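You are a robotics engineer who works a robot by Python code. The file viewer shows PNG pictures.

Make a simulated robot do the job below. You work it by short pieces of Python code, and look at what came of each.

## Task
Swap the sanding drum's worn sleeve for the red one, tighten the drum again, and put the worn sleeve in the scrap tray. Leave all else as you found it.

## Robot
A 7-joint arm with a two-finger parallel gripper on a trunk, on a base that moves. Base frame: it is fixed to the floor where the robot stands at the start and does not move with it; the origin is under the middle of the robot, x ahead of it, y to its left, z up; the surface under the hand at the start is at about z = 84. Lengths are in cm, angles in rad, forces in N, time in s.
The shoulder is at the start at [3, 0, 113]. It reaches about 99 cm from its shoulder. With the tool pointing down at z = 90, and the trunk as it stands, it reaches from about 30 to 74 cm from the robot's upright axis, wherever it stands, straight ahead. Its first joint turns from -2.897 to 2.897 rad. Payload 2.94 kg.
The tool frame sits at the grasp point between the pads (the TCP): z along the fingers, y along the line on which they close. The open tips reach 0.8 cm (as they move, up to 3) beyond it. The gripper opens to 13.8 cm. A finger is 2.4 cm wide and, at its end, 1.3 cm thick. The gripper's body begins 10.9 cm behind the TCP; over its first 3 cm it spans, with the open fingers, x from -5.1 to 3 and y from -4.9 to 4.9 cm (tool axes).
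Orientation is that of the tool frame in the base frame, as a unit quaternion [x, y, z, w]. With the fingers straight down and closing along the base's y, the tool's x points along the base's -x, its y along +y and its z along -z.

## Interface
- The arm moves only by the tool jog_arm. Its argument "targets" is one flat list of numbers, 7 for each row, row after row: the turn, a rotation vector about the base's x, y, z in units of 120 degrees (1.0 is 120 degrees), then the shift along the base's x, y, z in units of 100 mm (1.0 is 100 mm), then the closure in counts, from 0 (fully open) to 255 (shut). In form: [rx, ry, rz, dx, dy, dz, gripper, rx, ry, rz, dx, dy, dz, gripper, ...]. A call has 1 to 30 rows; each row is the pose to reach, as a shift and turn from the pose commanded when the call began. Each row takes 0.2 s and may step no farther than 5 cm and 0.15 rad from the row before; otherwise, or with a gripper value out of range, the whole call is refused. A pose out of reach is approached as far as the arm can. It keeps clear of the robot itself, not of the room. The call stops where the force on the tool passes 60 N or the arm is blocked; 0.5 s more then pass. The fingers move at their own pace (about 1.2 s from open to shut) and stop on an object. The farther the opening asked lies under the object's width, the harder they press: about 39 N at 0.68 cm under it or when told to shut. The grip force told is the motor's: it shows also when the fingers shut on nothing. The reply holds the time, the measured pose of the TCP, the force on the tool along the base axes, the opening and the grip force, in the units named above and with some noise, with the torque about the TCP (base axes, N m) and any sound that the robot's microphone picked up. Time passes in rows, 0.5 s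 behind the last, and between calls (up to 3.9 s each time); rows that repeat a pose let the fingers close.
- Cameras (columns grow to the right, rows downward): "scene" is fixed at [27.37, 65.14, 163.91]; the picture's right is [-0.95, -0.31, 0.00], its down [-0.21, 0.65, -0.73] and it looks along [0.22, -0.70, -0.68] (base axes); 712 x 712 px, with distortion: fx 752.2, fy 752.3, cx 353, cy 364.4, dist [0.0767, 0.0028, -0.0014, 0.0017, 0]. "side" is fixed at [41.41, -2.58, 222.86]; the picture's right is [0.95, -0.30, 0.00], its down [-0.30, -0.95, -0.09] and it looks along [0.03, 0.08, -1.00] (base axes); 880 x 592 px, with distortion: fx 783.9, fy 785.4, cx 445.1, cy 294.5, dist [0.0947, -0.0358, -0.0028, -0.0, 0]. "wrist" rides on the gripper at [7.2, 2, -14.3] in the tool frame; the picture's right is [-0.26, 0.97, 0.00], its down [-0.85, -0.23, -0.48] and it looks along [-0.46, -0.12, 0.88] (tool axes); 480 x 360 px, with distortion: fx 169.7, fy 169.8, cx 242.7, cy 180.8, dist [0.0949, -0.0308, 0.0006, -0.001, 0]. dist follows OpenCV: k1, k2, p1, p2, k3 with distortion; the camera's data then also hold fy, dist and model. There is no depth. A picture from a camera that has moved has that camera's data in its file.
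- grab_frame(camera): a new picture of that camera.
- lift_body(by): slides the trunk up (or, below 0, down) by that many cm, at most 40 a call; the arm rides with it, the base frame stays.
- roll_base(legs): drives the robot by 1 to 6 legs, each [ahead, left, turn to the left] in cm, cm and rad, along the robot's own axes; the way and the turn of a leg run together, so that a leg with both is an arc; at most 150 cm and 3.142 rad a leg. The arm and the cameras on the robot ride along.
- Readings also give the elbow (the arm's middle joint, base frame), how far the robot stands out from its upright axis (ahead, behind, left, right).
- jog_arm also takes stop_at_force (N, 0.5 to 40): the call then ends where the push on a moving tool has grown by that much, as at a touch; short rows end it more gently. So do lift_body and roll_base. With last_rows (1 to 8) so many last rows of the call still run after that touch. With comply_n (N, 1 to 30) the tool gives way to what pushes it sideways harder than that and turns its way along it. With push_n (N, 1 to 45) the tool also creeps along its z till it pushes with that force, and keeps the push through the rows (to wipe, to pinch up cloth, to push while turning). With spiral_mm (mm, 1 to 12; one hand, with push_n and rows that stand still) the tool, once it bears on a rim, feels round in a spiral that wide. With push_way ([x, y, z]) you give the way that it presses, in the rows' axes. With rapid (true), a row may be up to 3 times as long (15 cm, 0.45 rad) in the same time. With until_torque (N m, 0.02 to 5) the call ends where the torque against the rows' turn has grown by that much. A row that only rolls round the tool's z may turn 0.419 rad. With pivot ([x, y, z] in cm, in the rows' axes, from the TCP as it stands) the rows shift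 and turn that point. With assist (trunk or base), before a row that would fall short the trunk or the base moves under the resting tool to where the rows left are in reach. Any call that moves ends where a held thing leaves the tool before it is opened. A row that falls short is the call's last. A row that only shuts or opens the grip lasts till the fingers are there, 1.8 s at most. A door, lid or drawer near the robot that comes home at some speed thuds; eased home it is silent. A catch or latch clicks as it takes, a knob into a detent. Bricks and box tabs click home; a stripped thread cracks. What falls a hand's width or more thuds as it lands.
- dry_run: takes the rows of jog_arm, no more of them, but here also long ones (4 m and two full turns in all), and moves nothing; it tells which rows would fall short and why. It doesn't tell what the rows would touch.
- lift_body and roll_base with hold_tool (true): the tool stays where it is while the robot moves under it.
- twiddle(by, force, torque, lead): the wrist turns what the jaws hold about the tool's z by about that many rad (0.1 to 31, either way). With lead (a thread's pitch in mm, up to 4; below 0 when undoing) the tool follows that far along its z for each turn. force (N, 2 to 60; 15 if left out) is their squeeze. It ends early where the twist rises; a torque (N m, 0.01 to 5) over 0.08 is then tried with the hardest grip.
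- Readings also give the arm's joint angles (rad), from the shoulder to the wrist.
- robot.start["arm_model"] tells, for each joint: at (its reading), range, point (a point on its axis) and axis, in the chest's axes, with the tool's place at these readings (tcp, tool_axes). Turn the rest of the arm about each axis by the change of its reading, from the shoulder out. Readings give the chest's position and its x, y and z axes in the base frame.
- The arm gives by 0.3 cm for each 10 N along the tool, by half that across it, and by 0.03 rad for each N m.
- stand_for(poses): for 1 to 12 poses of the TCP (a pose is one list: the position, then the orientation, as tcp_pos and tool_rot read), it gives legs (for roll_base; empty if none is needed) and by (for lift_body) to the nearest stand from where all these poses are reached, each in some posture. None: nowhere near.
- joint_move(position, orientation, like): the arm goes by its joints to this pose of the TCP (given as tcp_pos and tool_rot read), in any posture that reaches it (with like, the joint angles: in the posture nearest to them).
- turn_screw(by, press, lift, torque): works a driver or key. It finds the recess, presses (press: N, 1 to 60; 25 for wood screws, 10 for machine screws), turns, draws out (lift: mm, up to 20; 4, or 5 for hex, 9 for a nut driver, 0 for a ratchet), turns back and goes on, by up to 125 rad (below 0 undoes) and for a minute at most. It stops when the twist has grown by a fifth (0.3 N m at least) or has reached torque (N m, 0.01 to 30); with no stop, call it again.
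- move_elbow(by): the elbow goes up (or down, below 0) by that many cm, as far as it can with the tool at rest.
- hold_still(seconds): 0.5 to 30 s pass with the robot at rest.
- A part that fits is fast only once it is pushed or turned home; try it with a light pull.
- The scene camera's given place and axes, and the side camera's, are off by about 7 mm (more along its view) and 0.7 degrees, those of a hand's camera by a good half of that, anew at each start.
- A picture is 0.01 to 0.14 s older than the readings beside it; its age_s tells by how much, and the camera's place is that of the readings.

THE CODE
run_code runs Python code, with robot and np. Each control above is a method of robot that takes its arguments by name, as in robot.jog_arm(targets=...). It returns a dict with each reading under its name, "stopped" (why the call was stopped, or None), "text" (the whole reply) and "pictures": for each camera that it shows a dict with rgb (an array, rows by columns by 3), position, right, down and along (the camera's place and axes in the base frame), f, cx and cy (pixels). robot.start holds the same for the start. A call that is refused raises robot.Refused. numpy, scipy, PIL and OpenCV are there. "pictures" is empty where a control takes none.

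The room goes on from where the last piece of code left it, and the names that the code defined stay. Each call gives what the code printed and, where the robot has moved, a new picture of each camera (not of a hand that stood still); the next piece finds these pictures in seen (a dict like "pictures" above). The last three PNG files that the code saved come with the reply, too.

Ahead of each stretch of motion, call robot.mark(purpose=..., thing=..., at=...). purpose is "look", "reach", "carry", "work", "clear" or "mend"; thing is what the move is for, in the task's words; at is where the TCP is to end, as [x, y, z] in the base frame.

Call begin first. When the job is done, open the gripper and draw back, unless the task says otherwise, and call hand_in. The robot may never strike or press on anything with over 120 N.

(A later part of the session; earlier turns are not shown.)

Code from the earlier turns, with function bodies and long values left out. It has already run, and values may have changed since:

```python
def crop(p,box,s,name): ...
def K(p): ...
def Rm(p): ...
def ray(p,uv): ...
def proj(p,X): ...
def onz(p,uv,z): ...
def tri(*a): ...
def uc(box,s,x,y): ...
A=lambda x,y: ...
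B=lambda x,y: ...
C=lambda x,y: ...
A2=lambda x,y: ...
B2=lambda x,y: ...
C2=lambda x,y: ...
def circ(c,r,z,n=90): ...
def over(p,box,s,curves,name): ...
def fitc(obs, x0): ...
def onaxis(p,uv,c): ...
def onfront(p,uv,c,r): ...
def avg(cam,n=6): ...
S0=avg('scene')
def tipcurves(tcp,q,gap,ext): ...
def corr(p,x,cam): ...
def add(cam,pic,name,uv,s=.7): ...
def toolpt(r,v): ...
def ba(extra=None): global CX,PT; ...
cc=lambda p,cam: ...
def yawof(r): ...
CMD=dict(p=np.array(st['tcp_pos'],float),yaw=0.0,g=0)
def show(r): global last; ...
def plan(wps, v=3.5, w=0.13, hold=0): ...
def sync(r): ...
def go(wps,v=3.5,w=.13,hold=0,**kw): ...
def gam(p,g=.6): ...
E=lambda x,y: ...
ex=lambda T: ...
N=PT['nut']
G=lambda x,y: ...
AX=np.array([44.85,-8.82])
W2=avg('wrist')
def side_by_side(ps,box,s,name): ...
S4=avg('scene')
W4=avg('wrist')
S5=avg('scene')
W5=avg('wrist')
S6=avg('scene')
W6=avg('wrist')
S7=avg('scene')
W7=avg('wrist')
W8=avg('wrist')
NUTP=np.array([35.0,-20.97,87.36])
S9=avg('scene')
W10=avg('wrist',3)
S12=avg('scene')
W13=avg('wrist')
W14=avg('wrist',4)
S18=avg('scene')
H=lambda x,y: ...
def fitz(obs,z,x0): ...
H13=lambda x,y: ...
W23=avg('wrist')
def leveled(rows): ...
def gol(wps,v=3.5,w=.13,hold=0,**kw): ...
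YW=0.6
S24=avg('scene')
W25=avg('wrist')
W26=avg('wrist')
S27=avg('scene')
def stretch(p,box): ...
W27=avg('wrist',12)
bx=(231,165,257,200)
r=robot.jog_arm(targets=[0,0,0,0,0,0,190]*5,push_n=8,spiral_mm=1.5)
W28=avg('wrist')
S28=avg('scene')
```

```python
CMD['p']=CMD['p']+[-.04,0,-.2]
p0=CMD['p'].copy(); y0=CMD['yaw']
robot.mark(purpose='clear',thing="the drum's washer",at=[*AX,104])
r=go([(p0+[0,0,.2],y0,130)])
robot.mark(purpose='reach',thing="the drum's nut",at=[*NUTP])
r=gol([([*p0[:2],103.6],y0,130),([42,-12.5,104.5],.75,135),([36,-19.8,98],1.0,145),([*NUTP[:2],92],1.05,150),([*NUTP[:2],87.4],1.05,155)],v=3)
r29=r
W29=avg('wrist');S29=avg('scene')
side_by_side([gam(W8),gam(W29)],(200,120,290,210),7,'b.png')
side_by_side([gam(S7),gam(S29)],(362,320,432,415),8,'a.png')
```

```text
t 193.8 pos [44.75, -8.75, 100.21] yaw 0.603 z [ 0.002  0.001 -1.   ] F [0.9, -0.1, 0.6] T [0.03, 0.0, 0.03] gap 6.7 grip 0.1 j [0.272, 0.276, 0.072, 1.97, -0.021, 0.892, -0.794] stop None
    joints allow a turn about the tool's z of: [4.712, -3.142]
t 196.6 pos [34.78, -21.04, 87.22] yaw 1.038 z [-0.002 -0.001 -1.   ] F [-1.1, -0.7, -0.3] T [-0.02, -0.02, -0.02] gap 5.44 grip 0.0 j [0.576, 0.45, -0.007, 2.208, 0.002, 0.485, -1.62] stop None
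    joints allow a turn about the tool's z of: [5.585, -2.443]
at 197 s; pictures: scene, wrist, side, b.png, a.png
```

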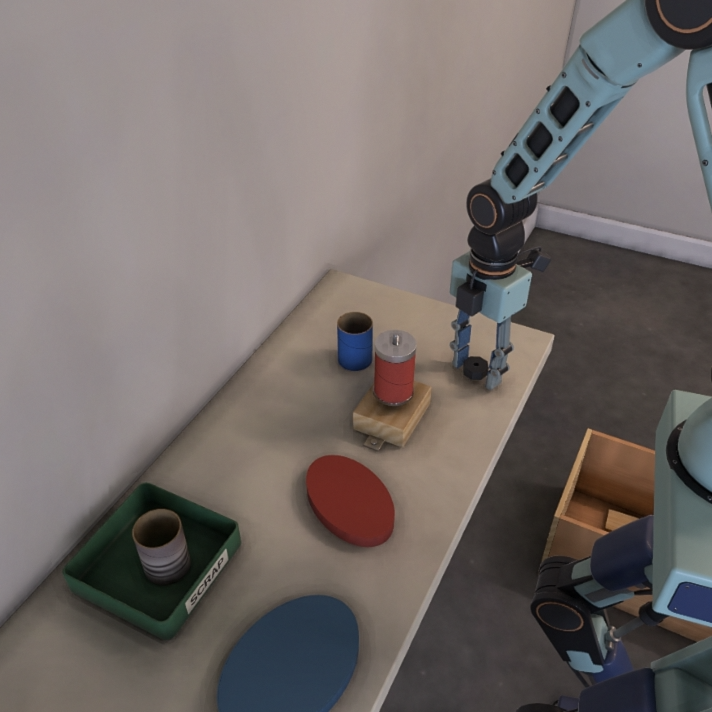

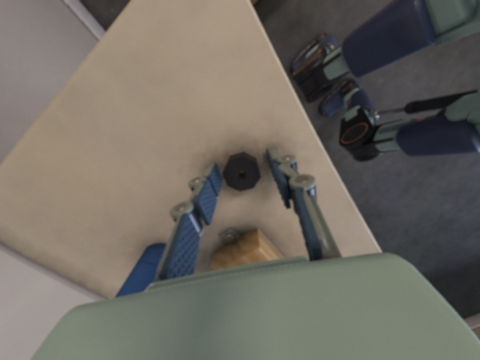

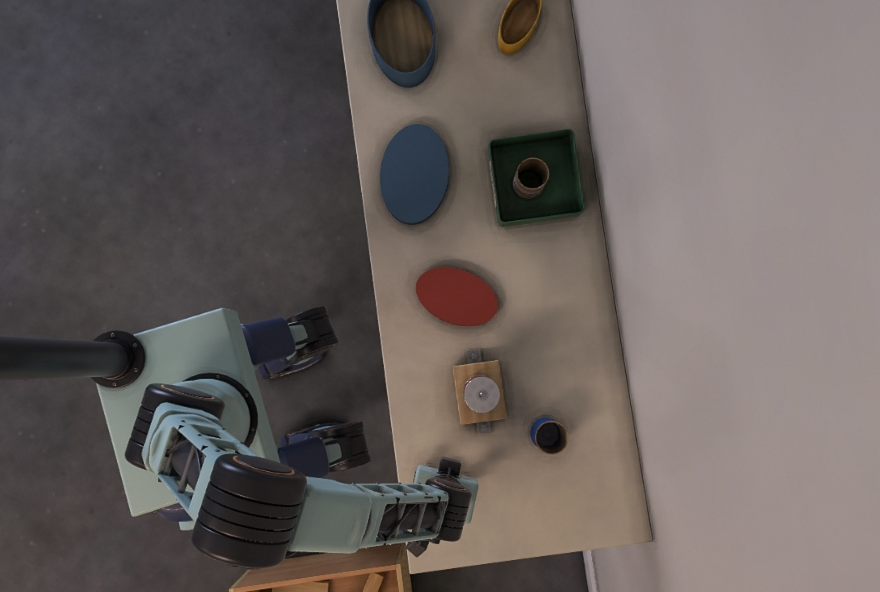

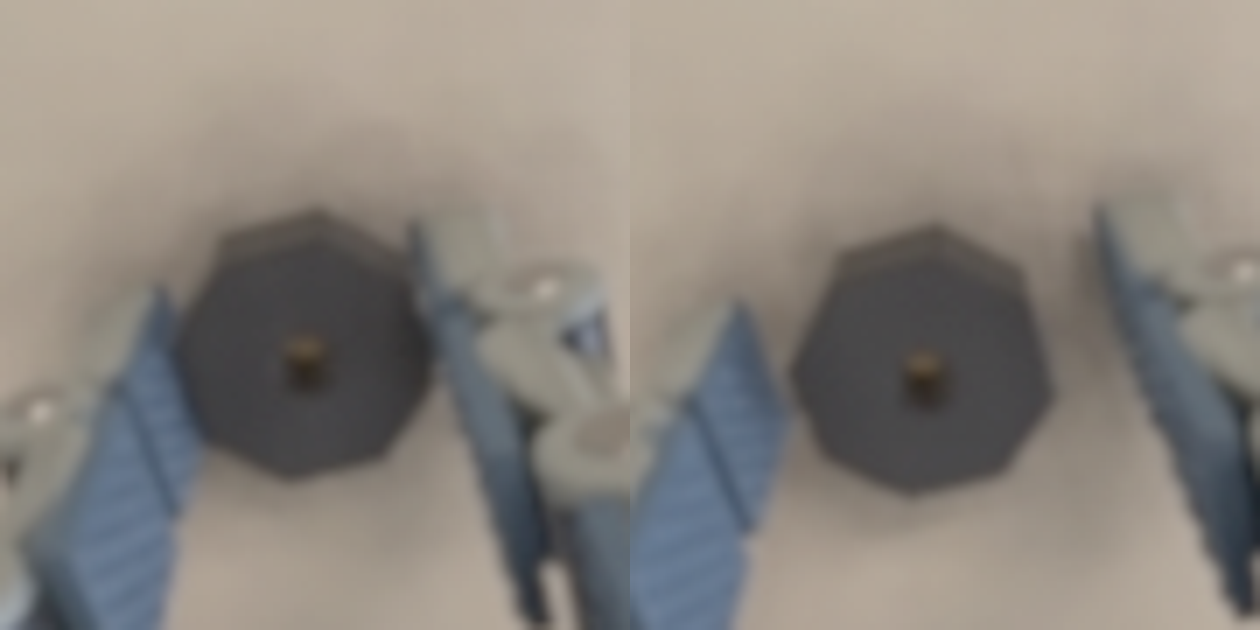

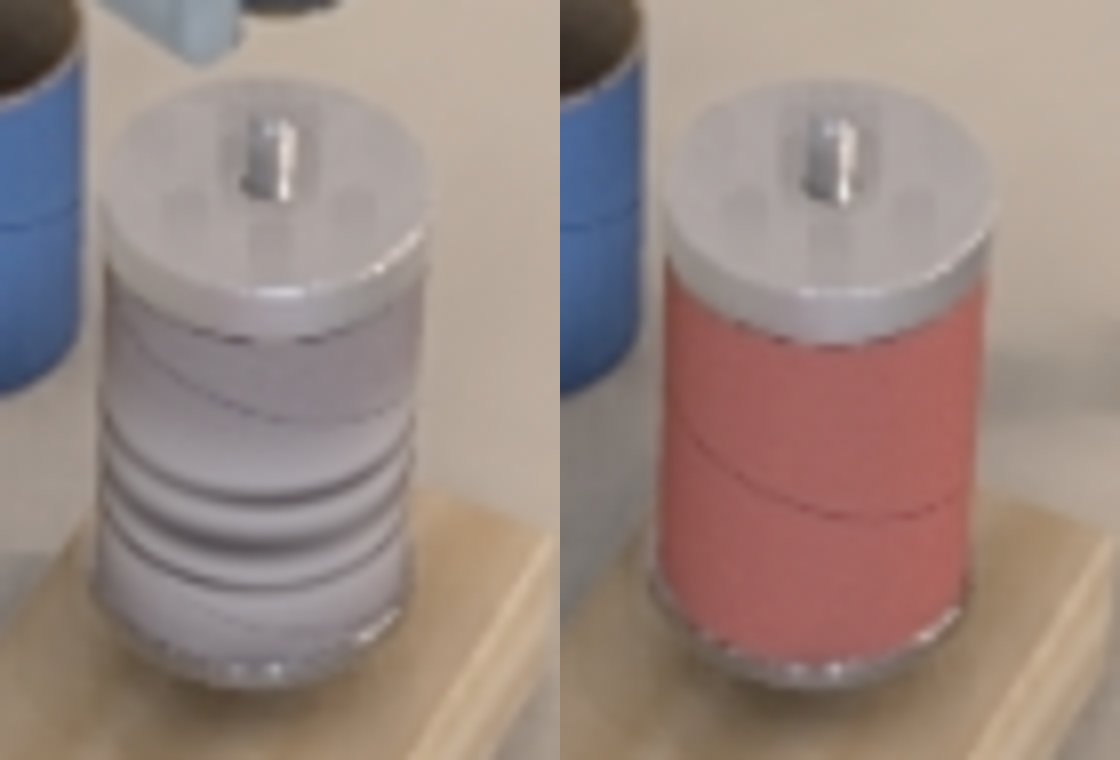

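```python
CMD['p']=np.array([34.78,-21.04,87.22]); CMD['yaw']=1.038
pn=np.array([35.06,-20.94,87.38])
def rowsfrom(lst):
    rows=[]
    for p,y,g in lst: rows+=[0,0,float((y-CMD['yaw'])/(2*np.pi/3))]+[float(a) for a in (np.array(p)-CMD['p'])/10]+[int(g)]
    return rows
r=robot.jog_arm(targets=rowsfrom([(pn,1.05,155),(pn,1.05,162),(pn,1.05,255),(pn,1.05,255)])); CMD.update(p=pn.copy(),yaw=1.05,g=255); show(r)
r30=r
W30=avg('wrist')
side_by_side([gam(W8),gam(W30)],(215,140,275,200),10,'b.png')
```

```text
t 198.1 pos [35.09, -20.94, 87.58] yaw 1.044 z [-0.002 -0.001 -1.   ] F [0.4, 0.3, -0.3] T [0.0, -0.01, -0.01] gap 3.91 grip 37.7 j [0.569, 0.447, -0.005, 2.199, -0.002, 0.494, -1.618] stop None
    mean force: [0.07, -0.15, 0.3]
    joints allow a turn about the tool's z of: [5.585, -2.443]
at 198 s; pictures: scene, wrist, side, b.png
```

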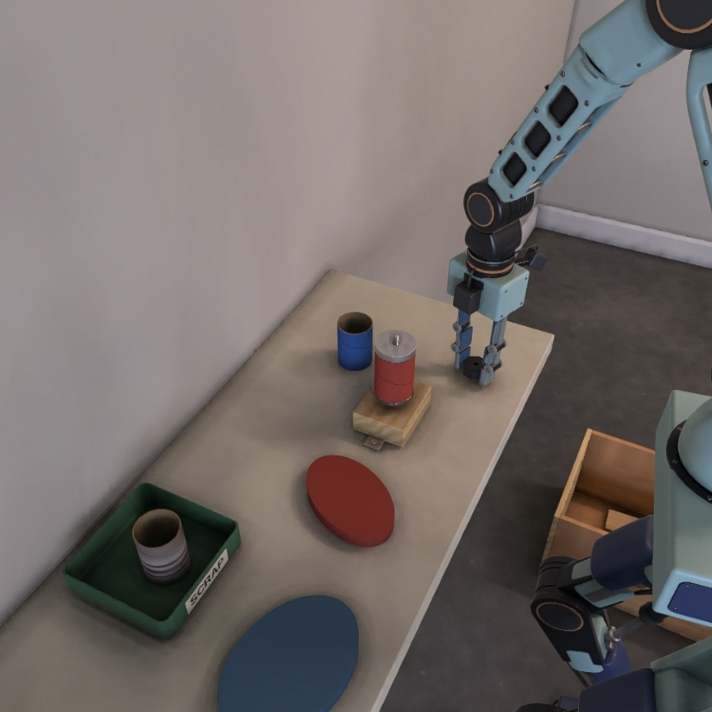

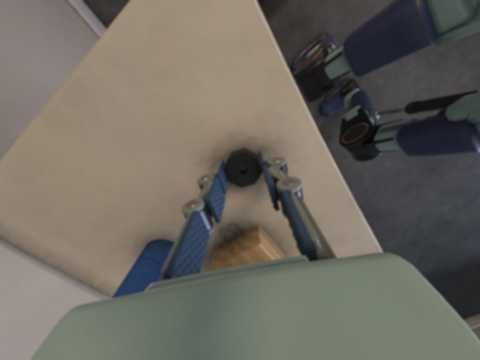

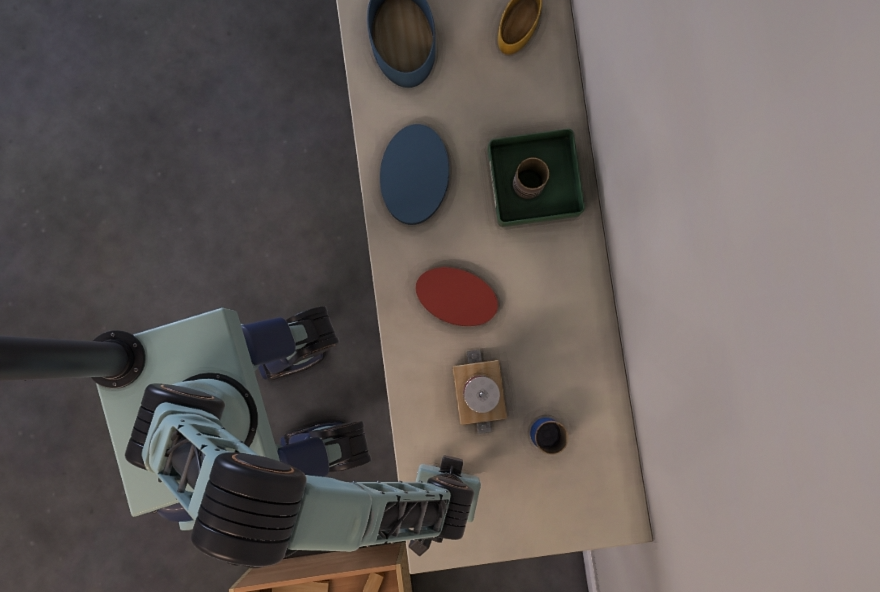

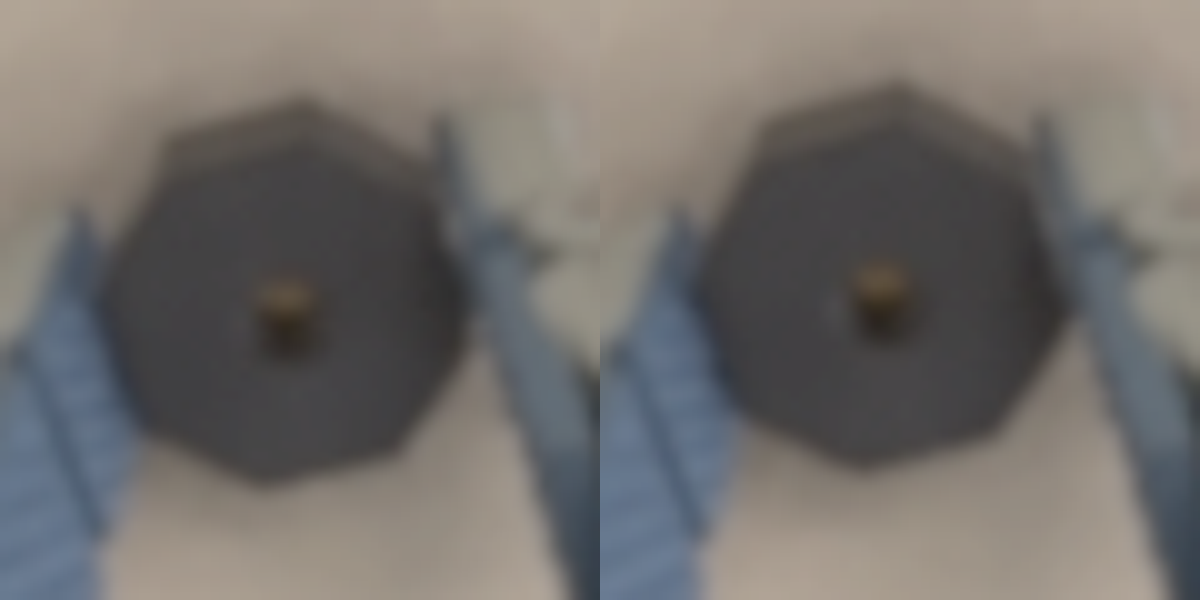

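```python
CMD['p']=np.array([35.08,-20.94,87.55]); CMD['yaw']=1.046
robot.mark(purpose='carry',thing="the drum's nut",at=[44.8,-8.8,102.6])
r=go([([35.2,-20.8,94],1.2,255),([38,-17.3,103.5],1.8,255),([43.3,-10.7,106.3],2.45,255),([44.78,-8.78,105.3],2.62,255),([44.78,-8.78,103.8],2.62,255)],v=3,w=.14)
r31=r
W31=avg('wrist');S31=avg('scene')
side_by_side([gam(W6),gam(W31),gam(W7)],(210,115,280,195),6,'b.png')
side_by_side([gam(S6),gam(S31),gam(S7)],(370,295,425,365),8,'a.png')
```

```text
t 201.5 pos [44.61, -8.57, 103.67] yaw 2.618 z [ 0.004  0.001 -1.   ] F [-0.4, -0.1, -0.6] T [-0.03, -0.03, -0.05] gap 3.91 grip 37.8 j [0.492, 0.236, 0.326, 1.929, -0.086, 0.988, -2.745] stop None
    joints allow a turn about the tool's z of: [5.934, -0.349]
at 202 s; pictures: scene, wrist, side, b.png, a.png
```

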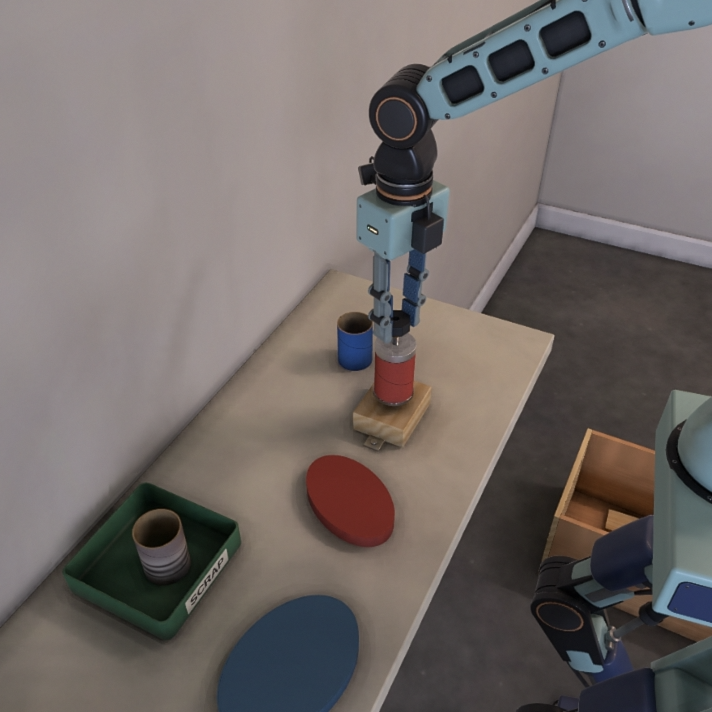

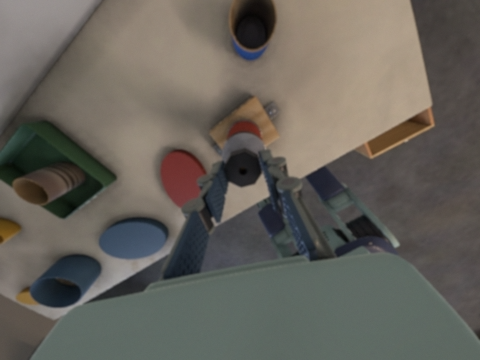

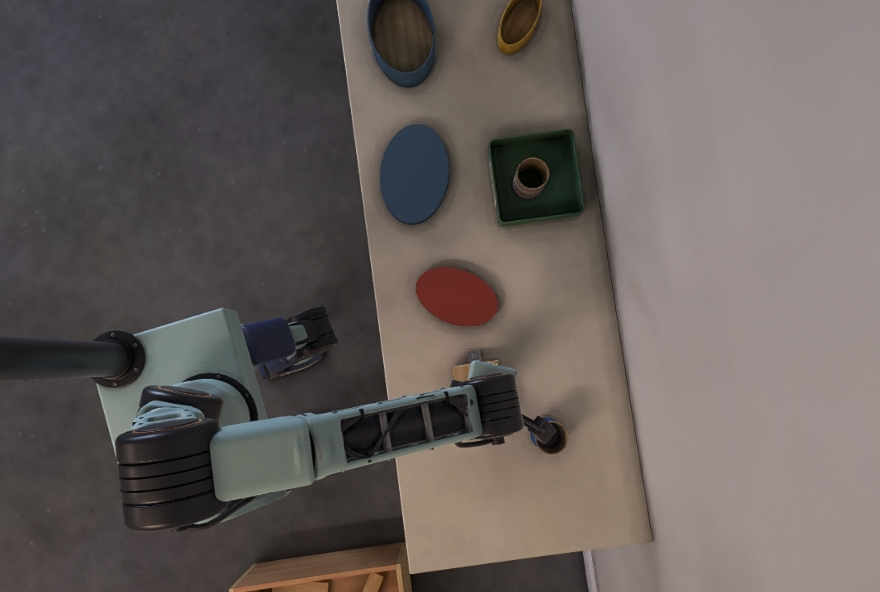

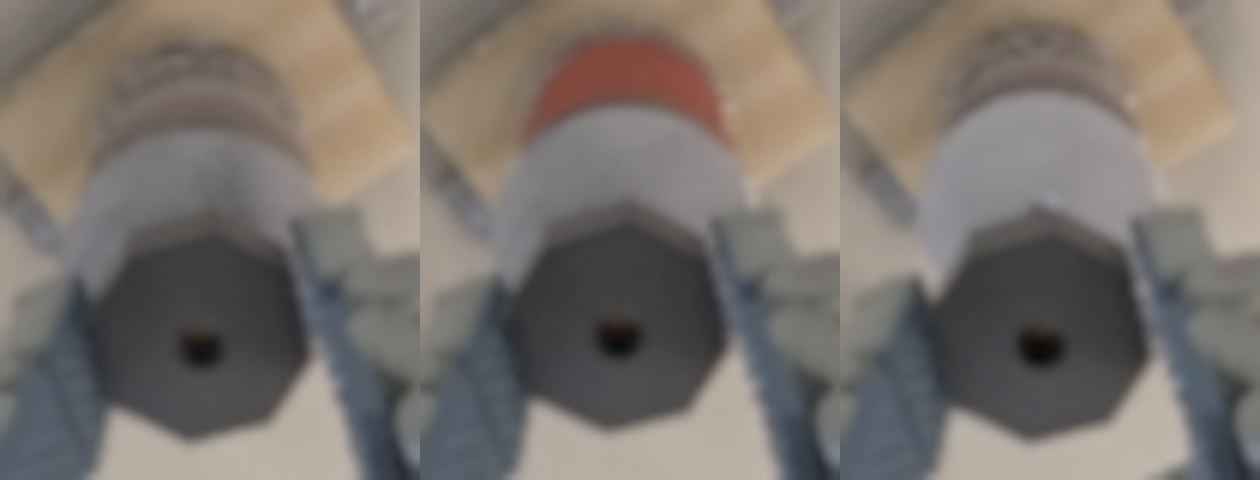

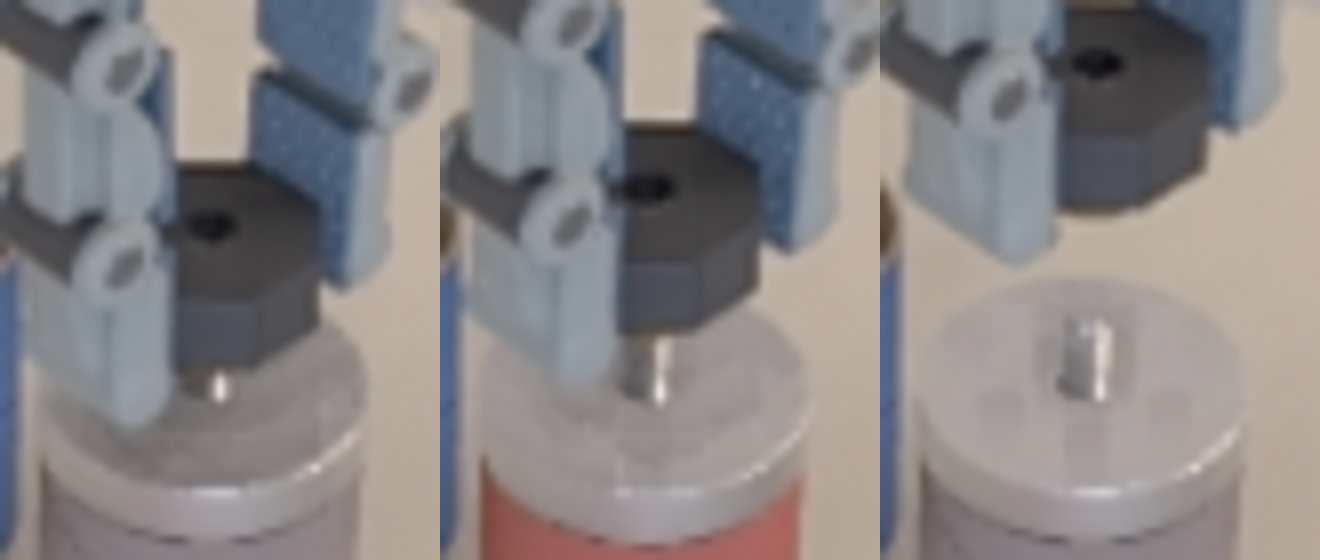

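```python
pc=CMD['p']+[.04,-.24,0]
r=go([([*pc[:2],103.65],2.62,255),([*pc[:2],102.1],2.62,255)],v=.17,stop_at_force=4)
r32=r
W32=avg('wrist');S32=avg('scene')
side_by_side([gam(W6),gam(W32),gam(W4)],(210,115,280,195),6,'b.png')
side_by_side([gam(S6),gam(S32),gam(S4)],(370,295,425,365),8,'a.png')
```

```text
t 203.4 pos [44.79, -8.97, 103.31] yaw 2.618 z [ 0.004  0.001 -1.   ] F [0.8, -0.3, 1.1] T [0.01, 0.03, 0.0] gap 3.91 grip 37.7 j [0.494, 0.244, 0.323, 1.929, -0.089, 0.979, -2.747] stop stopped in row 7: the force on the tool changed by as much as was asked; the commanded pose now lies on the row's line, as far along as the tool got
    joints allow a turn about the tool's z of: [5.934, -0.349]
    stopped in row 7: the force on the tool changed by as much as was asked; the commanded pose now lies on the row's line, as far along as the tool got
at 203 s; pictures: scene, wrist, side, b.png, a.png
```

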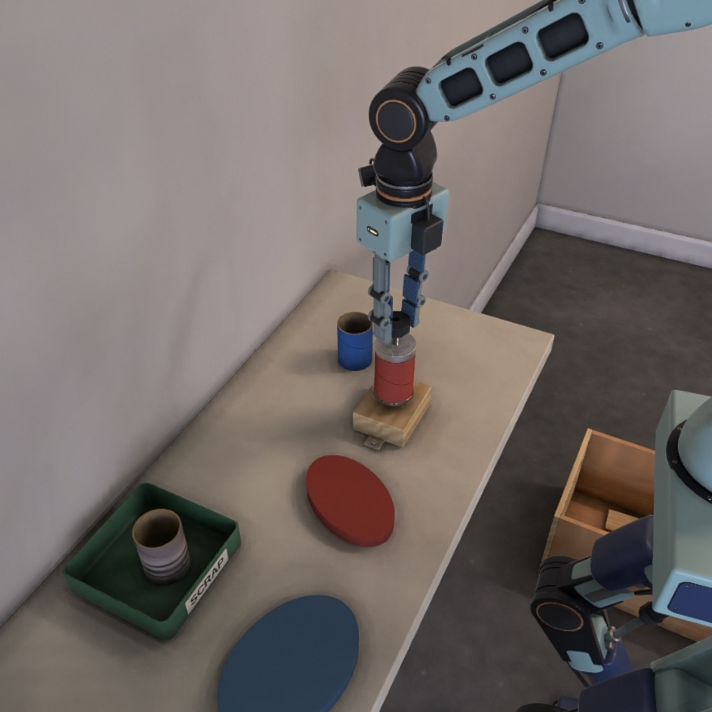

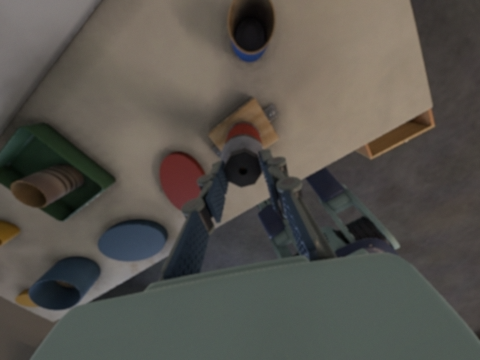

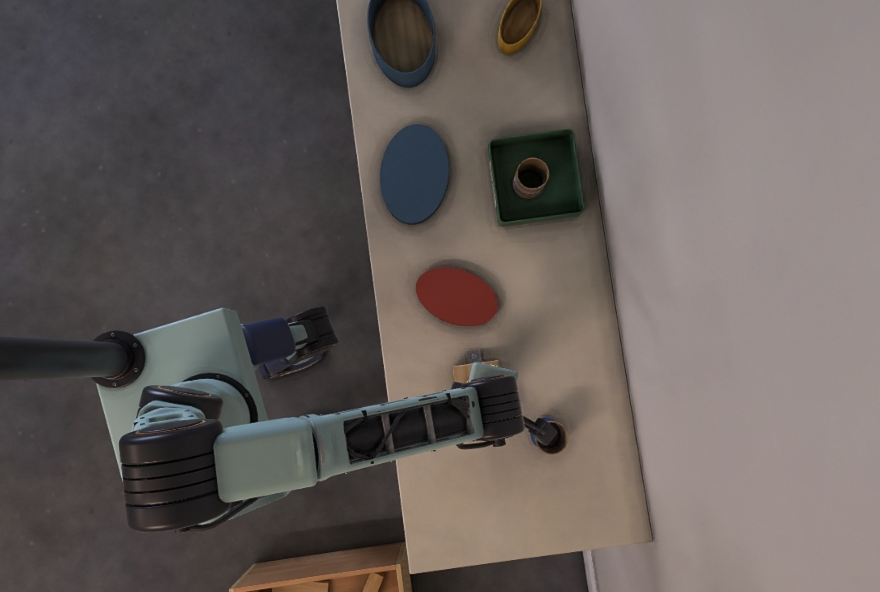

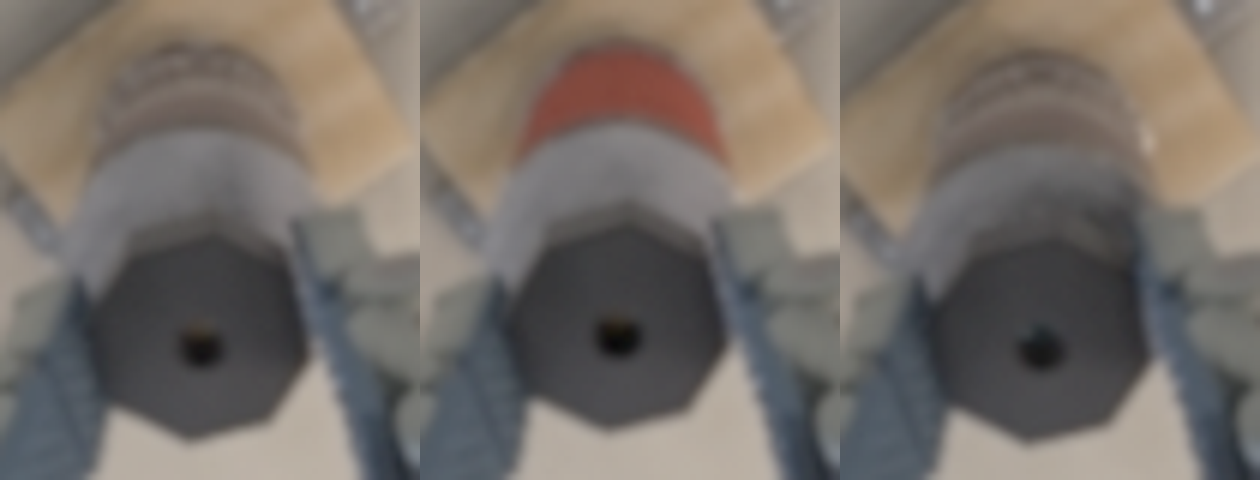

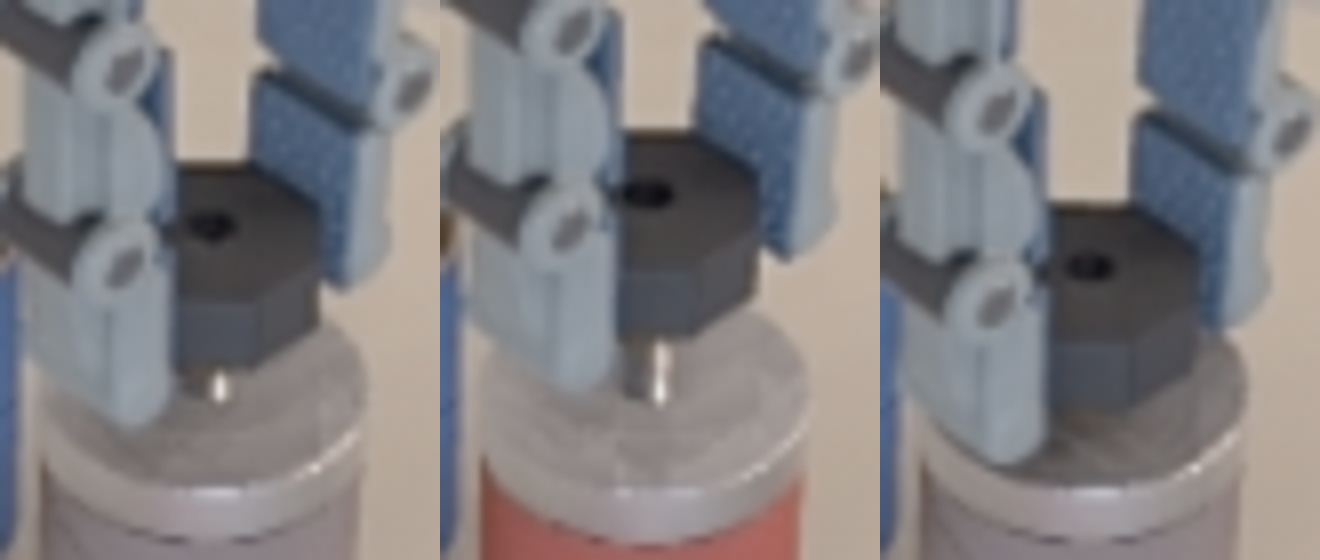

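```python
def darkc(p,u0,rad=(4.2,3.0)):
    a=p['rgb'].astype(float).mean(2); u=np.array(u0,float)
    for i in range(6):
        yy,xx=np.mgrid[int(u[1])-8:int(u[1])+9,int(u[0])-8:int(u[0])+9]
        d=np.sqrt(((xx-u[0])/rad[0])**2+((yy-u[1])/rad[1])**2); c=a[yy,xx]
        bg=np.median(c[(d>1)&(d<1.4)]); w=np.clip(bg-c-3,0,None)*(d<=1.05)
        u=np.array([(w*xx).sum(),(w*yy).sum()])/w.sum()
    return u
sc=cc(S0,'scene')
for n,p,u in [('S0',S0,(395.5,328)),('S4',S4,(395.7,328)),('S5',S5,(395.6,326.6)),('S6',S6,(396,323)),('S31',S31,(395.5,318)),('S32',S32,(395.4,319))]:
    u=darkc(p,u); X=onaxis(sc,u,N[:2]); print(n,u.round(2),X,'right off %.3f'%((X[:2]-N[:2])@sc['right'][:2]))
for n,p in [('W2',W2),('W4',W4),('W5',W5),('W6',W6),('W8',W8),('W30',W30),('W31',W31),('W32',W32)]:
    a=p['rgb'].astype(np.float32).mean(2); ref=W6['rgb'].astype(np.float32).mean(2)
    print(n,darkc(p,(243,172),(5,5)).round(2))
```

```text
S0 [395.83 328.35] [ 44.78  -8.82 100.63] right off 0.015
S4 [395.94 327.84] [ 44.77  -8.82 100.72] right off 0.024
S5 [395.89 326.57] [ 44.79  -8.82 100.94] right off 0.005
S6 [396.13 322.65] [ 44.78  -8.82 101.61] right off 0.015
S31 [395.88 317.9 ] [ 44.84  -8.81 102.4 ] right off -0.045
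S32 [395.74 318.66] [ 44.85  -8.8  102.28] right off -0.058
W2 [243.37 172.67]
W4 [243.14 172.93]
W5 [242.91 172.11]
W6 [243.07 172.71]
W8 [243.56 173.05]
W30 [243.14 171.46]
W31 [242.6  170.98]
W32 [242.57 170.87]
at 203 s; pictures: none, as the robot has not moved
```

```python
robot.mark(purpose='work',thing="the drum's nut (start it on the spindle)",at=[44.7,-8.9,102.6])
p0=CMD['p'].copy(); y0=CMD['yaw']
d=np.array([-.12,.05,0])
r=robot.jog_arm(targets=rowsfrom([(p0+d*f,y0,255) for f in (.25,.5,.75,1,1,1,1)]),push_n=5); sync(r); show(r)
r33=r
W33=avg('wrist');S33=avg('scene')
side_by_side([gam(S6),gam(S33),gam(S5)],(370,295,425,365),8,'a.png')
u=darkc(S33,proj(sc,[*N[:2],r['tcp_pos'][2]-1.1])[0]); X=onaxis(sc,u,N[:2]); print(u.round(2),X,'right off %.3f'%((X[:2]-N[:2])@sc['right'][:2]))
```

```text
t 205.2 pos [44.68, -8.83, 102.59] yaw 2.618 z [-0.002 -0.001 -1.   ] F [0.2, -0.9, -0.6] T [0.01, 0.01, -0.04] gap 3.91 grip 37.9 j [0.487, 0.255, 0.323, 1.937, -0.101, 0.967, -2.733] stop None
    mean force: [0.06, -0.07, -0.45]
    joints allow a turn about the tool's z of: [6.283, -0.349]
[396.21 323.32] [ 44.77  -8.83 101.49] right off 0.027
at 205 s; pictures: scene, wrist, side, a.png
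```

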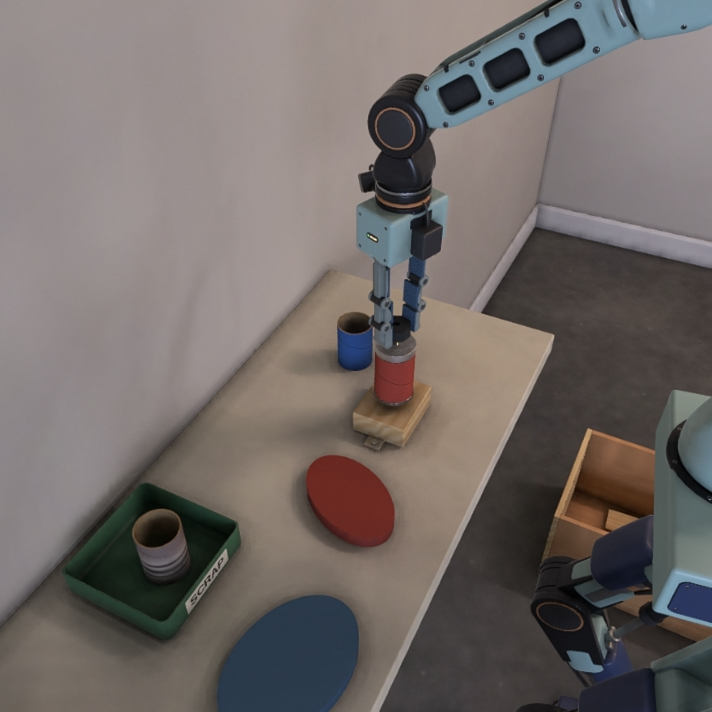

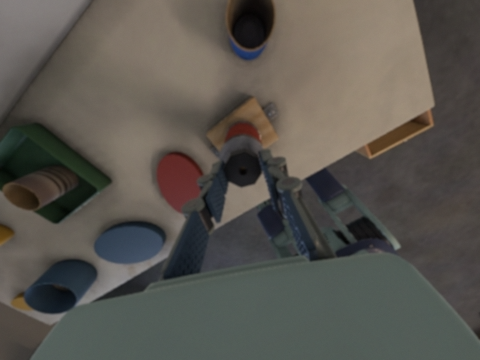

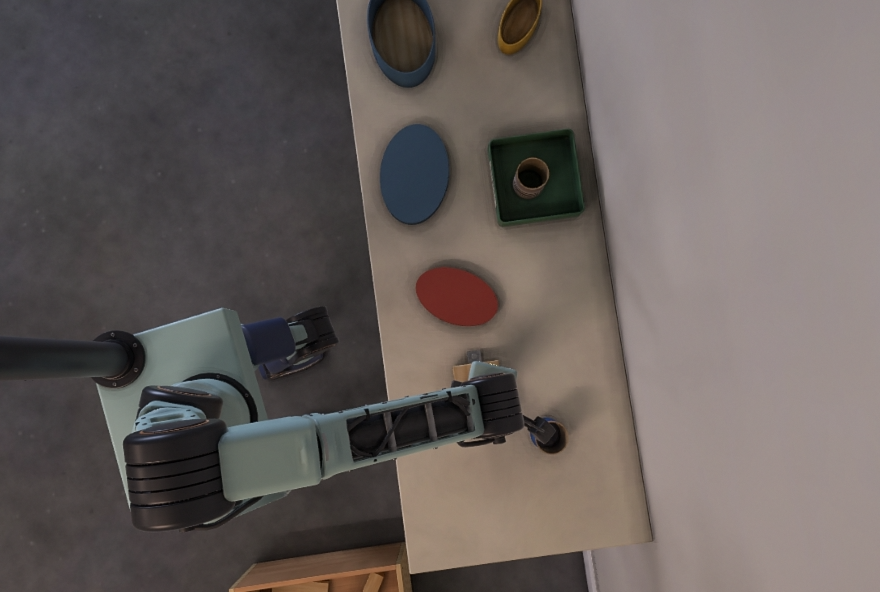

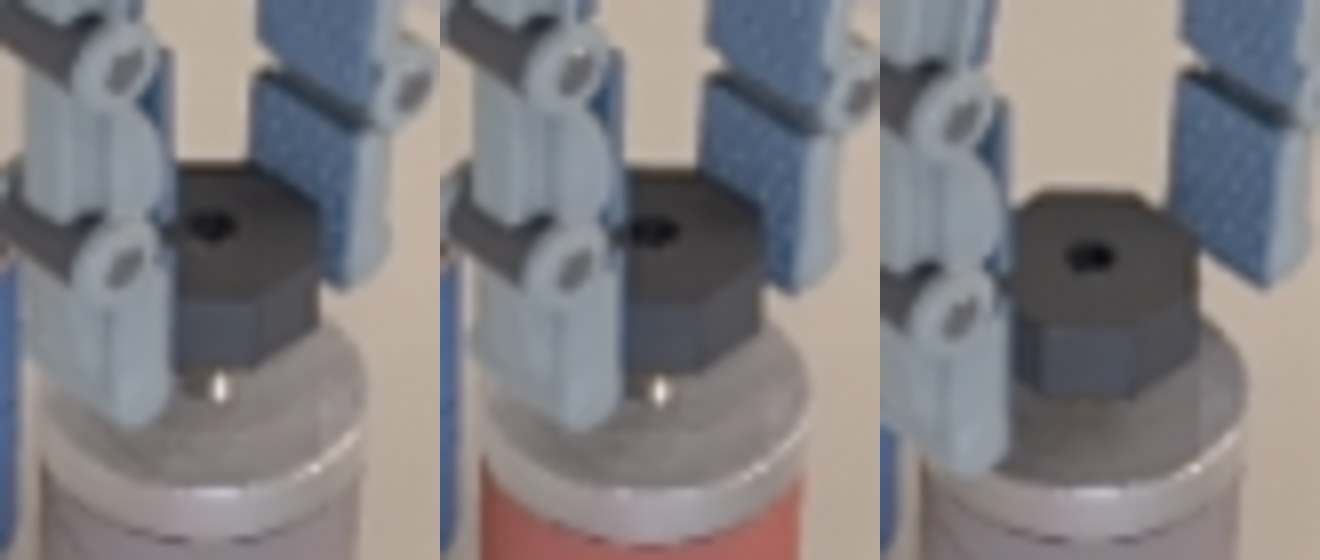

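```python
robot.mark(purpose='work',thing="the drum's nut (screw on)",at=[44.8,-8.85,102.2])
p0=CMD['p'].copy(); y0=CMD['yaw']
tx=lambda y:np.array([-np.cos(y),-np.sin(y),0])
ax=p0+.11*tx(y0)
ys=y0-np.r_[0,0,np.linspace(0,1,28)[1:]*3.927,3.927]
r=robot.jog_arm(targets=rowsfrom([(ax-.11*tx(y),y,255) for y in ys]),push_n=5,until_torque=.4); CMD['yaw']=ys[-1]; sync(r); show(r)
r34=r
W34=avg('wrist');S34=avg('scene')
side_by_side([gam(S33),gam(S34),gam(S5)],(370,295,425,365),8,'a.png')
u=darkc(S34,proj(sc,[*N[:2],r['tcp_pos'][2]-1.1])[0]); X=onaxis(sc,u,N[:2]); print(u.round(2),X,'right off %.3f'%((X[:2]-N[:2])@sc['right'][:2]))
```

```text
t 211.4 pos [44.81, -8.94, 102.22] yaw -1.307 z [ 0.003  0.    -1.   ] F [0.8, -0.6, 4.9] T [0.02, 0.05, 0.05] gap 3.91 grip 37.9 j [-0.007, 0.258, -0.251, 1.939, 0.079, 0.949, 1.026] stop None
    joints allow a turn about the tool's z of: [2.094, -4.189]
[395.99 325.88] [ 44.78  -8.82 101.06] right off 0.015
at 211 s; pictures: scene, wrist, side, a.png
```

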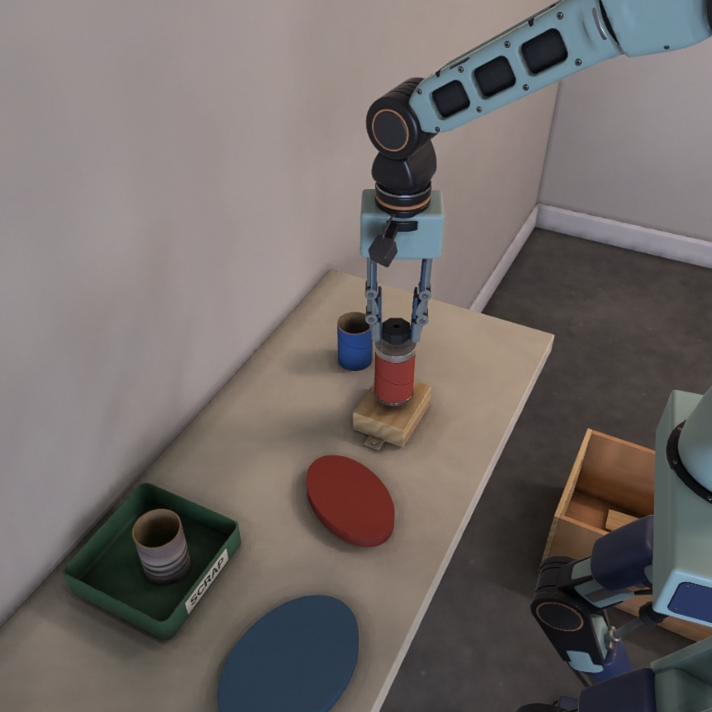

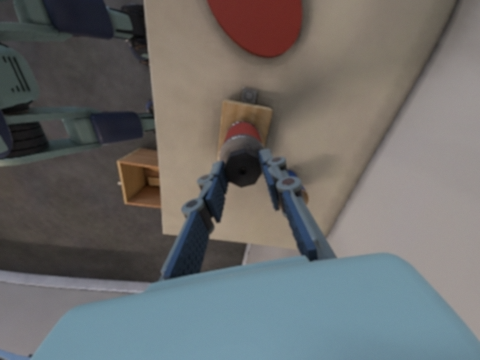

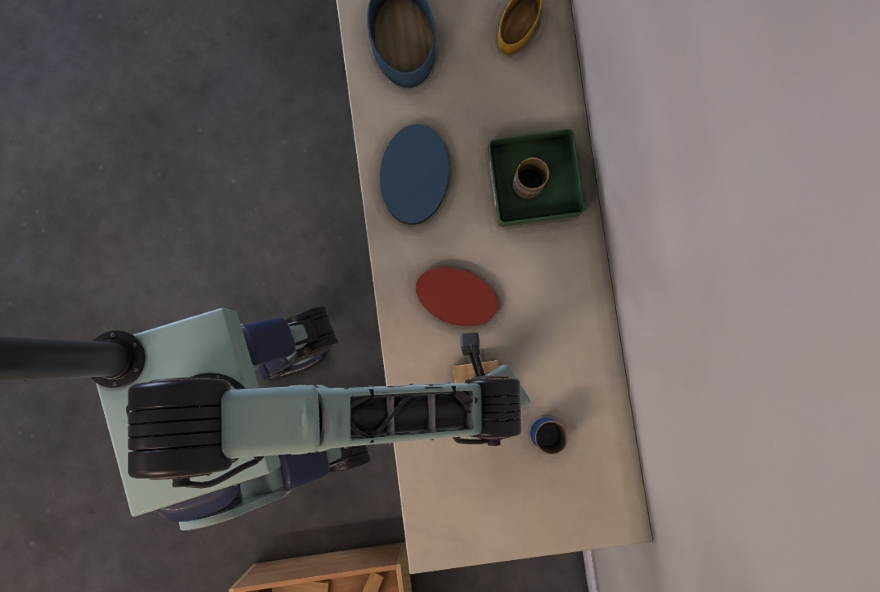

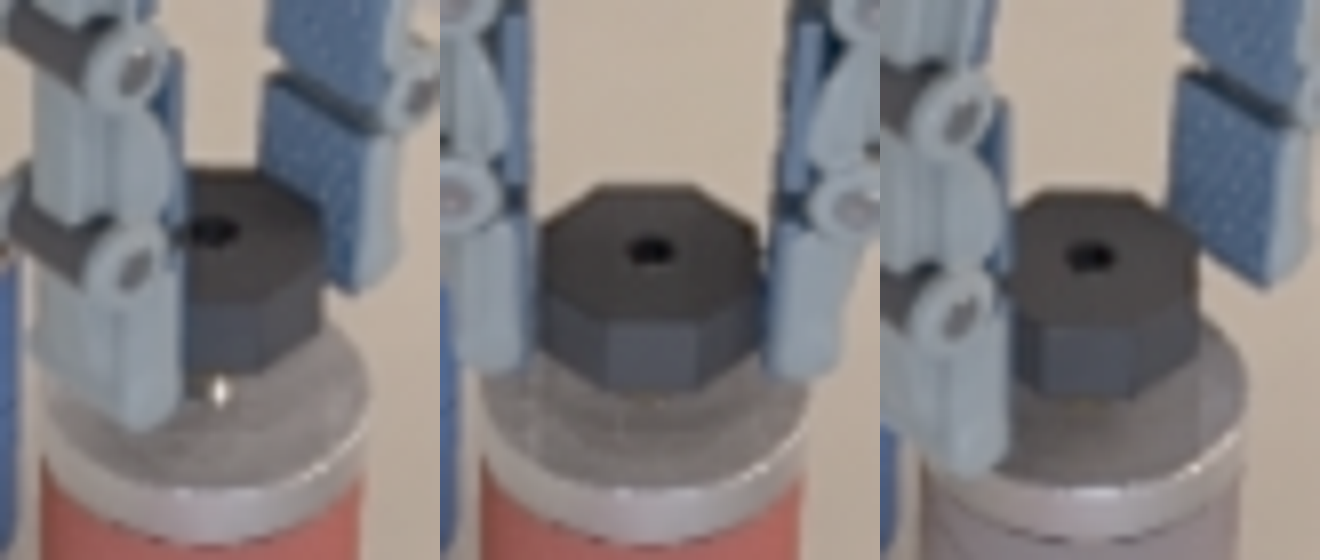

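```python
def nut_top():
    p=avg('scene',5); u=darkc(p,proj(sc,[*N[:2],last['tcp_pos'][2]-1.2])[0]); X=onaxis(sc,u,N[:2]); print('   nut top',X[2]); return p
def roll(y1,g,w,pre=[],post=[],**kw):
    y0=CMD['yaw']; n=int(np.ceil(abs(y1-y0)/w))+2
    vel=np.ones(n); vel[[0,-1]]=.33; vel[[1,-2]]=.67
    ys=y0+(y1-y0)*np.cumsum(vel)/vel.sum(); p=CMD['p']
    r=robot.jog_arm(targets=rowsfrom([(p,y0,a) for a in pre]+[(p,y,g) for y in ys]+[(p,y1,a) for a in post]),**kw)
    CMD['yaw']=y1; CMD['g']=(post or [g])[-1]
    if r['stopped']:
        j=r['joint angles']; CMD['yaw']=y0+(y1-y0)*.5; y=yawof(r); CMD['yaw']=y
    show(r); return r
p0=CMD['p'].copy(); y0=CMD['yaw']; ax=p0+.11*tx(y0)
ys=y0-np.linspace(0,1,12)[1:]*1.571
r=robot.jog_arm(targets=rowsfrom([(ax-.11*tx(y),y,255) for y in ys]),until_torque=.4); CMD['yaw']=ys[-1]; CMD['p']=ax-.11*tx(ys[-1]); show(r)
TURNED=3.927+1.571
assert not r['stopped']
# open and centre the hand on the spindle, then wind back
pa=np.array([ax[0]+.03,ax[1],ax[2]+.03])
r=robot.jog_arm(targets=rowsfrom([(CMD['p'],CMD['yaw'],162),(pa,CMD['yaw']+.1,162)])); CMD['p']=pa; CMD['yaw']+=.1; show(r)
r=roll(2.62,162,.4,post=[189])
S35=nut_top()
r=roll(2.62-5.498,189,.35,until_torque=.25)
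TURNED+=5.498
S36=nut_top()
side_by_side([gam(S34),gam(S35),gam(S36)],(370,295,425,365),8,'a.png')
```

```text
t 213.9 pos [44.69, -8.89, 102.28] yaw -2.877 z [ 0.003 -0.004 -1.   ] F [0.1, 0.7, 3.2] T [0.0, 0.05, 0.04] gap 3.91 grip 37.6 j [-0.222, 0.278, -0.499, 1.944, 0.159, 0.955, 2.525] stop None
    joints allow a turn about the tool's z of: [0.524, -5.76]
t 215.3 pos [44.82, -8.76, 101.9] yaw -2.782 z [ 0.002 -0.002 -1.   ] F [0.1, 0.0, 0.3] T [0.02, -0.01, -0.01] gap 5.0 grip 0.0 j [-0.209, 0.281, -0.482, 1.944, 0.157, 0.949, 2.435] stop None
    joints allow a turn about the tool's z of: [1.396, -5.76]
t 219.3 pos [44.8, -8.75, 101.92] yaw 2.622 z [-0.003 -0.003 -1.   ] F [-0.5, 0.3, 0.1] T [0.0, 0.0, 0.0] gap 3.97 grip 12.1 j [0.487, 0.267, 0.325, 1.943, -0.11, 0.949, -2.73] stop None
    joints allow a turn about the tool's z of: [6.283, -0.349]
   nut top 101.05
t 223.3 pos [44.82, -8.84, 101.88] yaw -2.885 z [ 0.001 -0.004 -1.   ] F [-1.3, -0.8, 0.3] T [-0.03, 0.01, 0.06] gap 3.97 grip 14.6 j [-0.225, 0.286, -0.503, 1.946, 0.164, 0.949, 2.531] stop None
    joints allow a turn about the tool's z of: [0.524, -5.76]
   nut top 100.17
at 223 s; pictures: scene, wrist, side, a.png
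```

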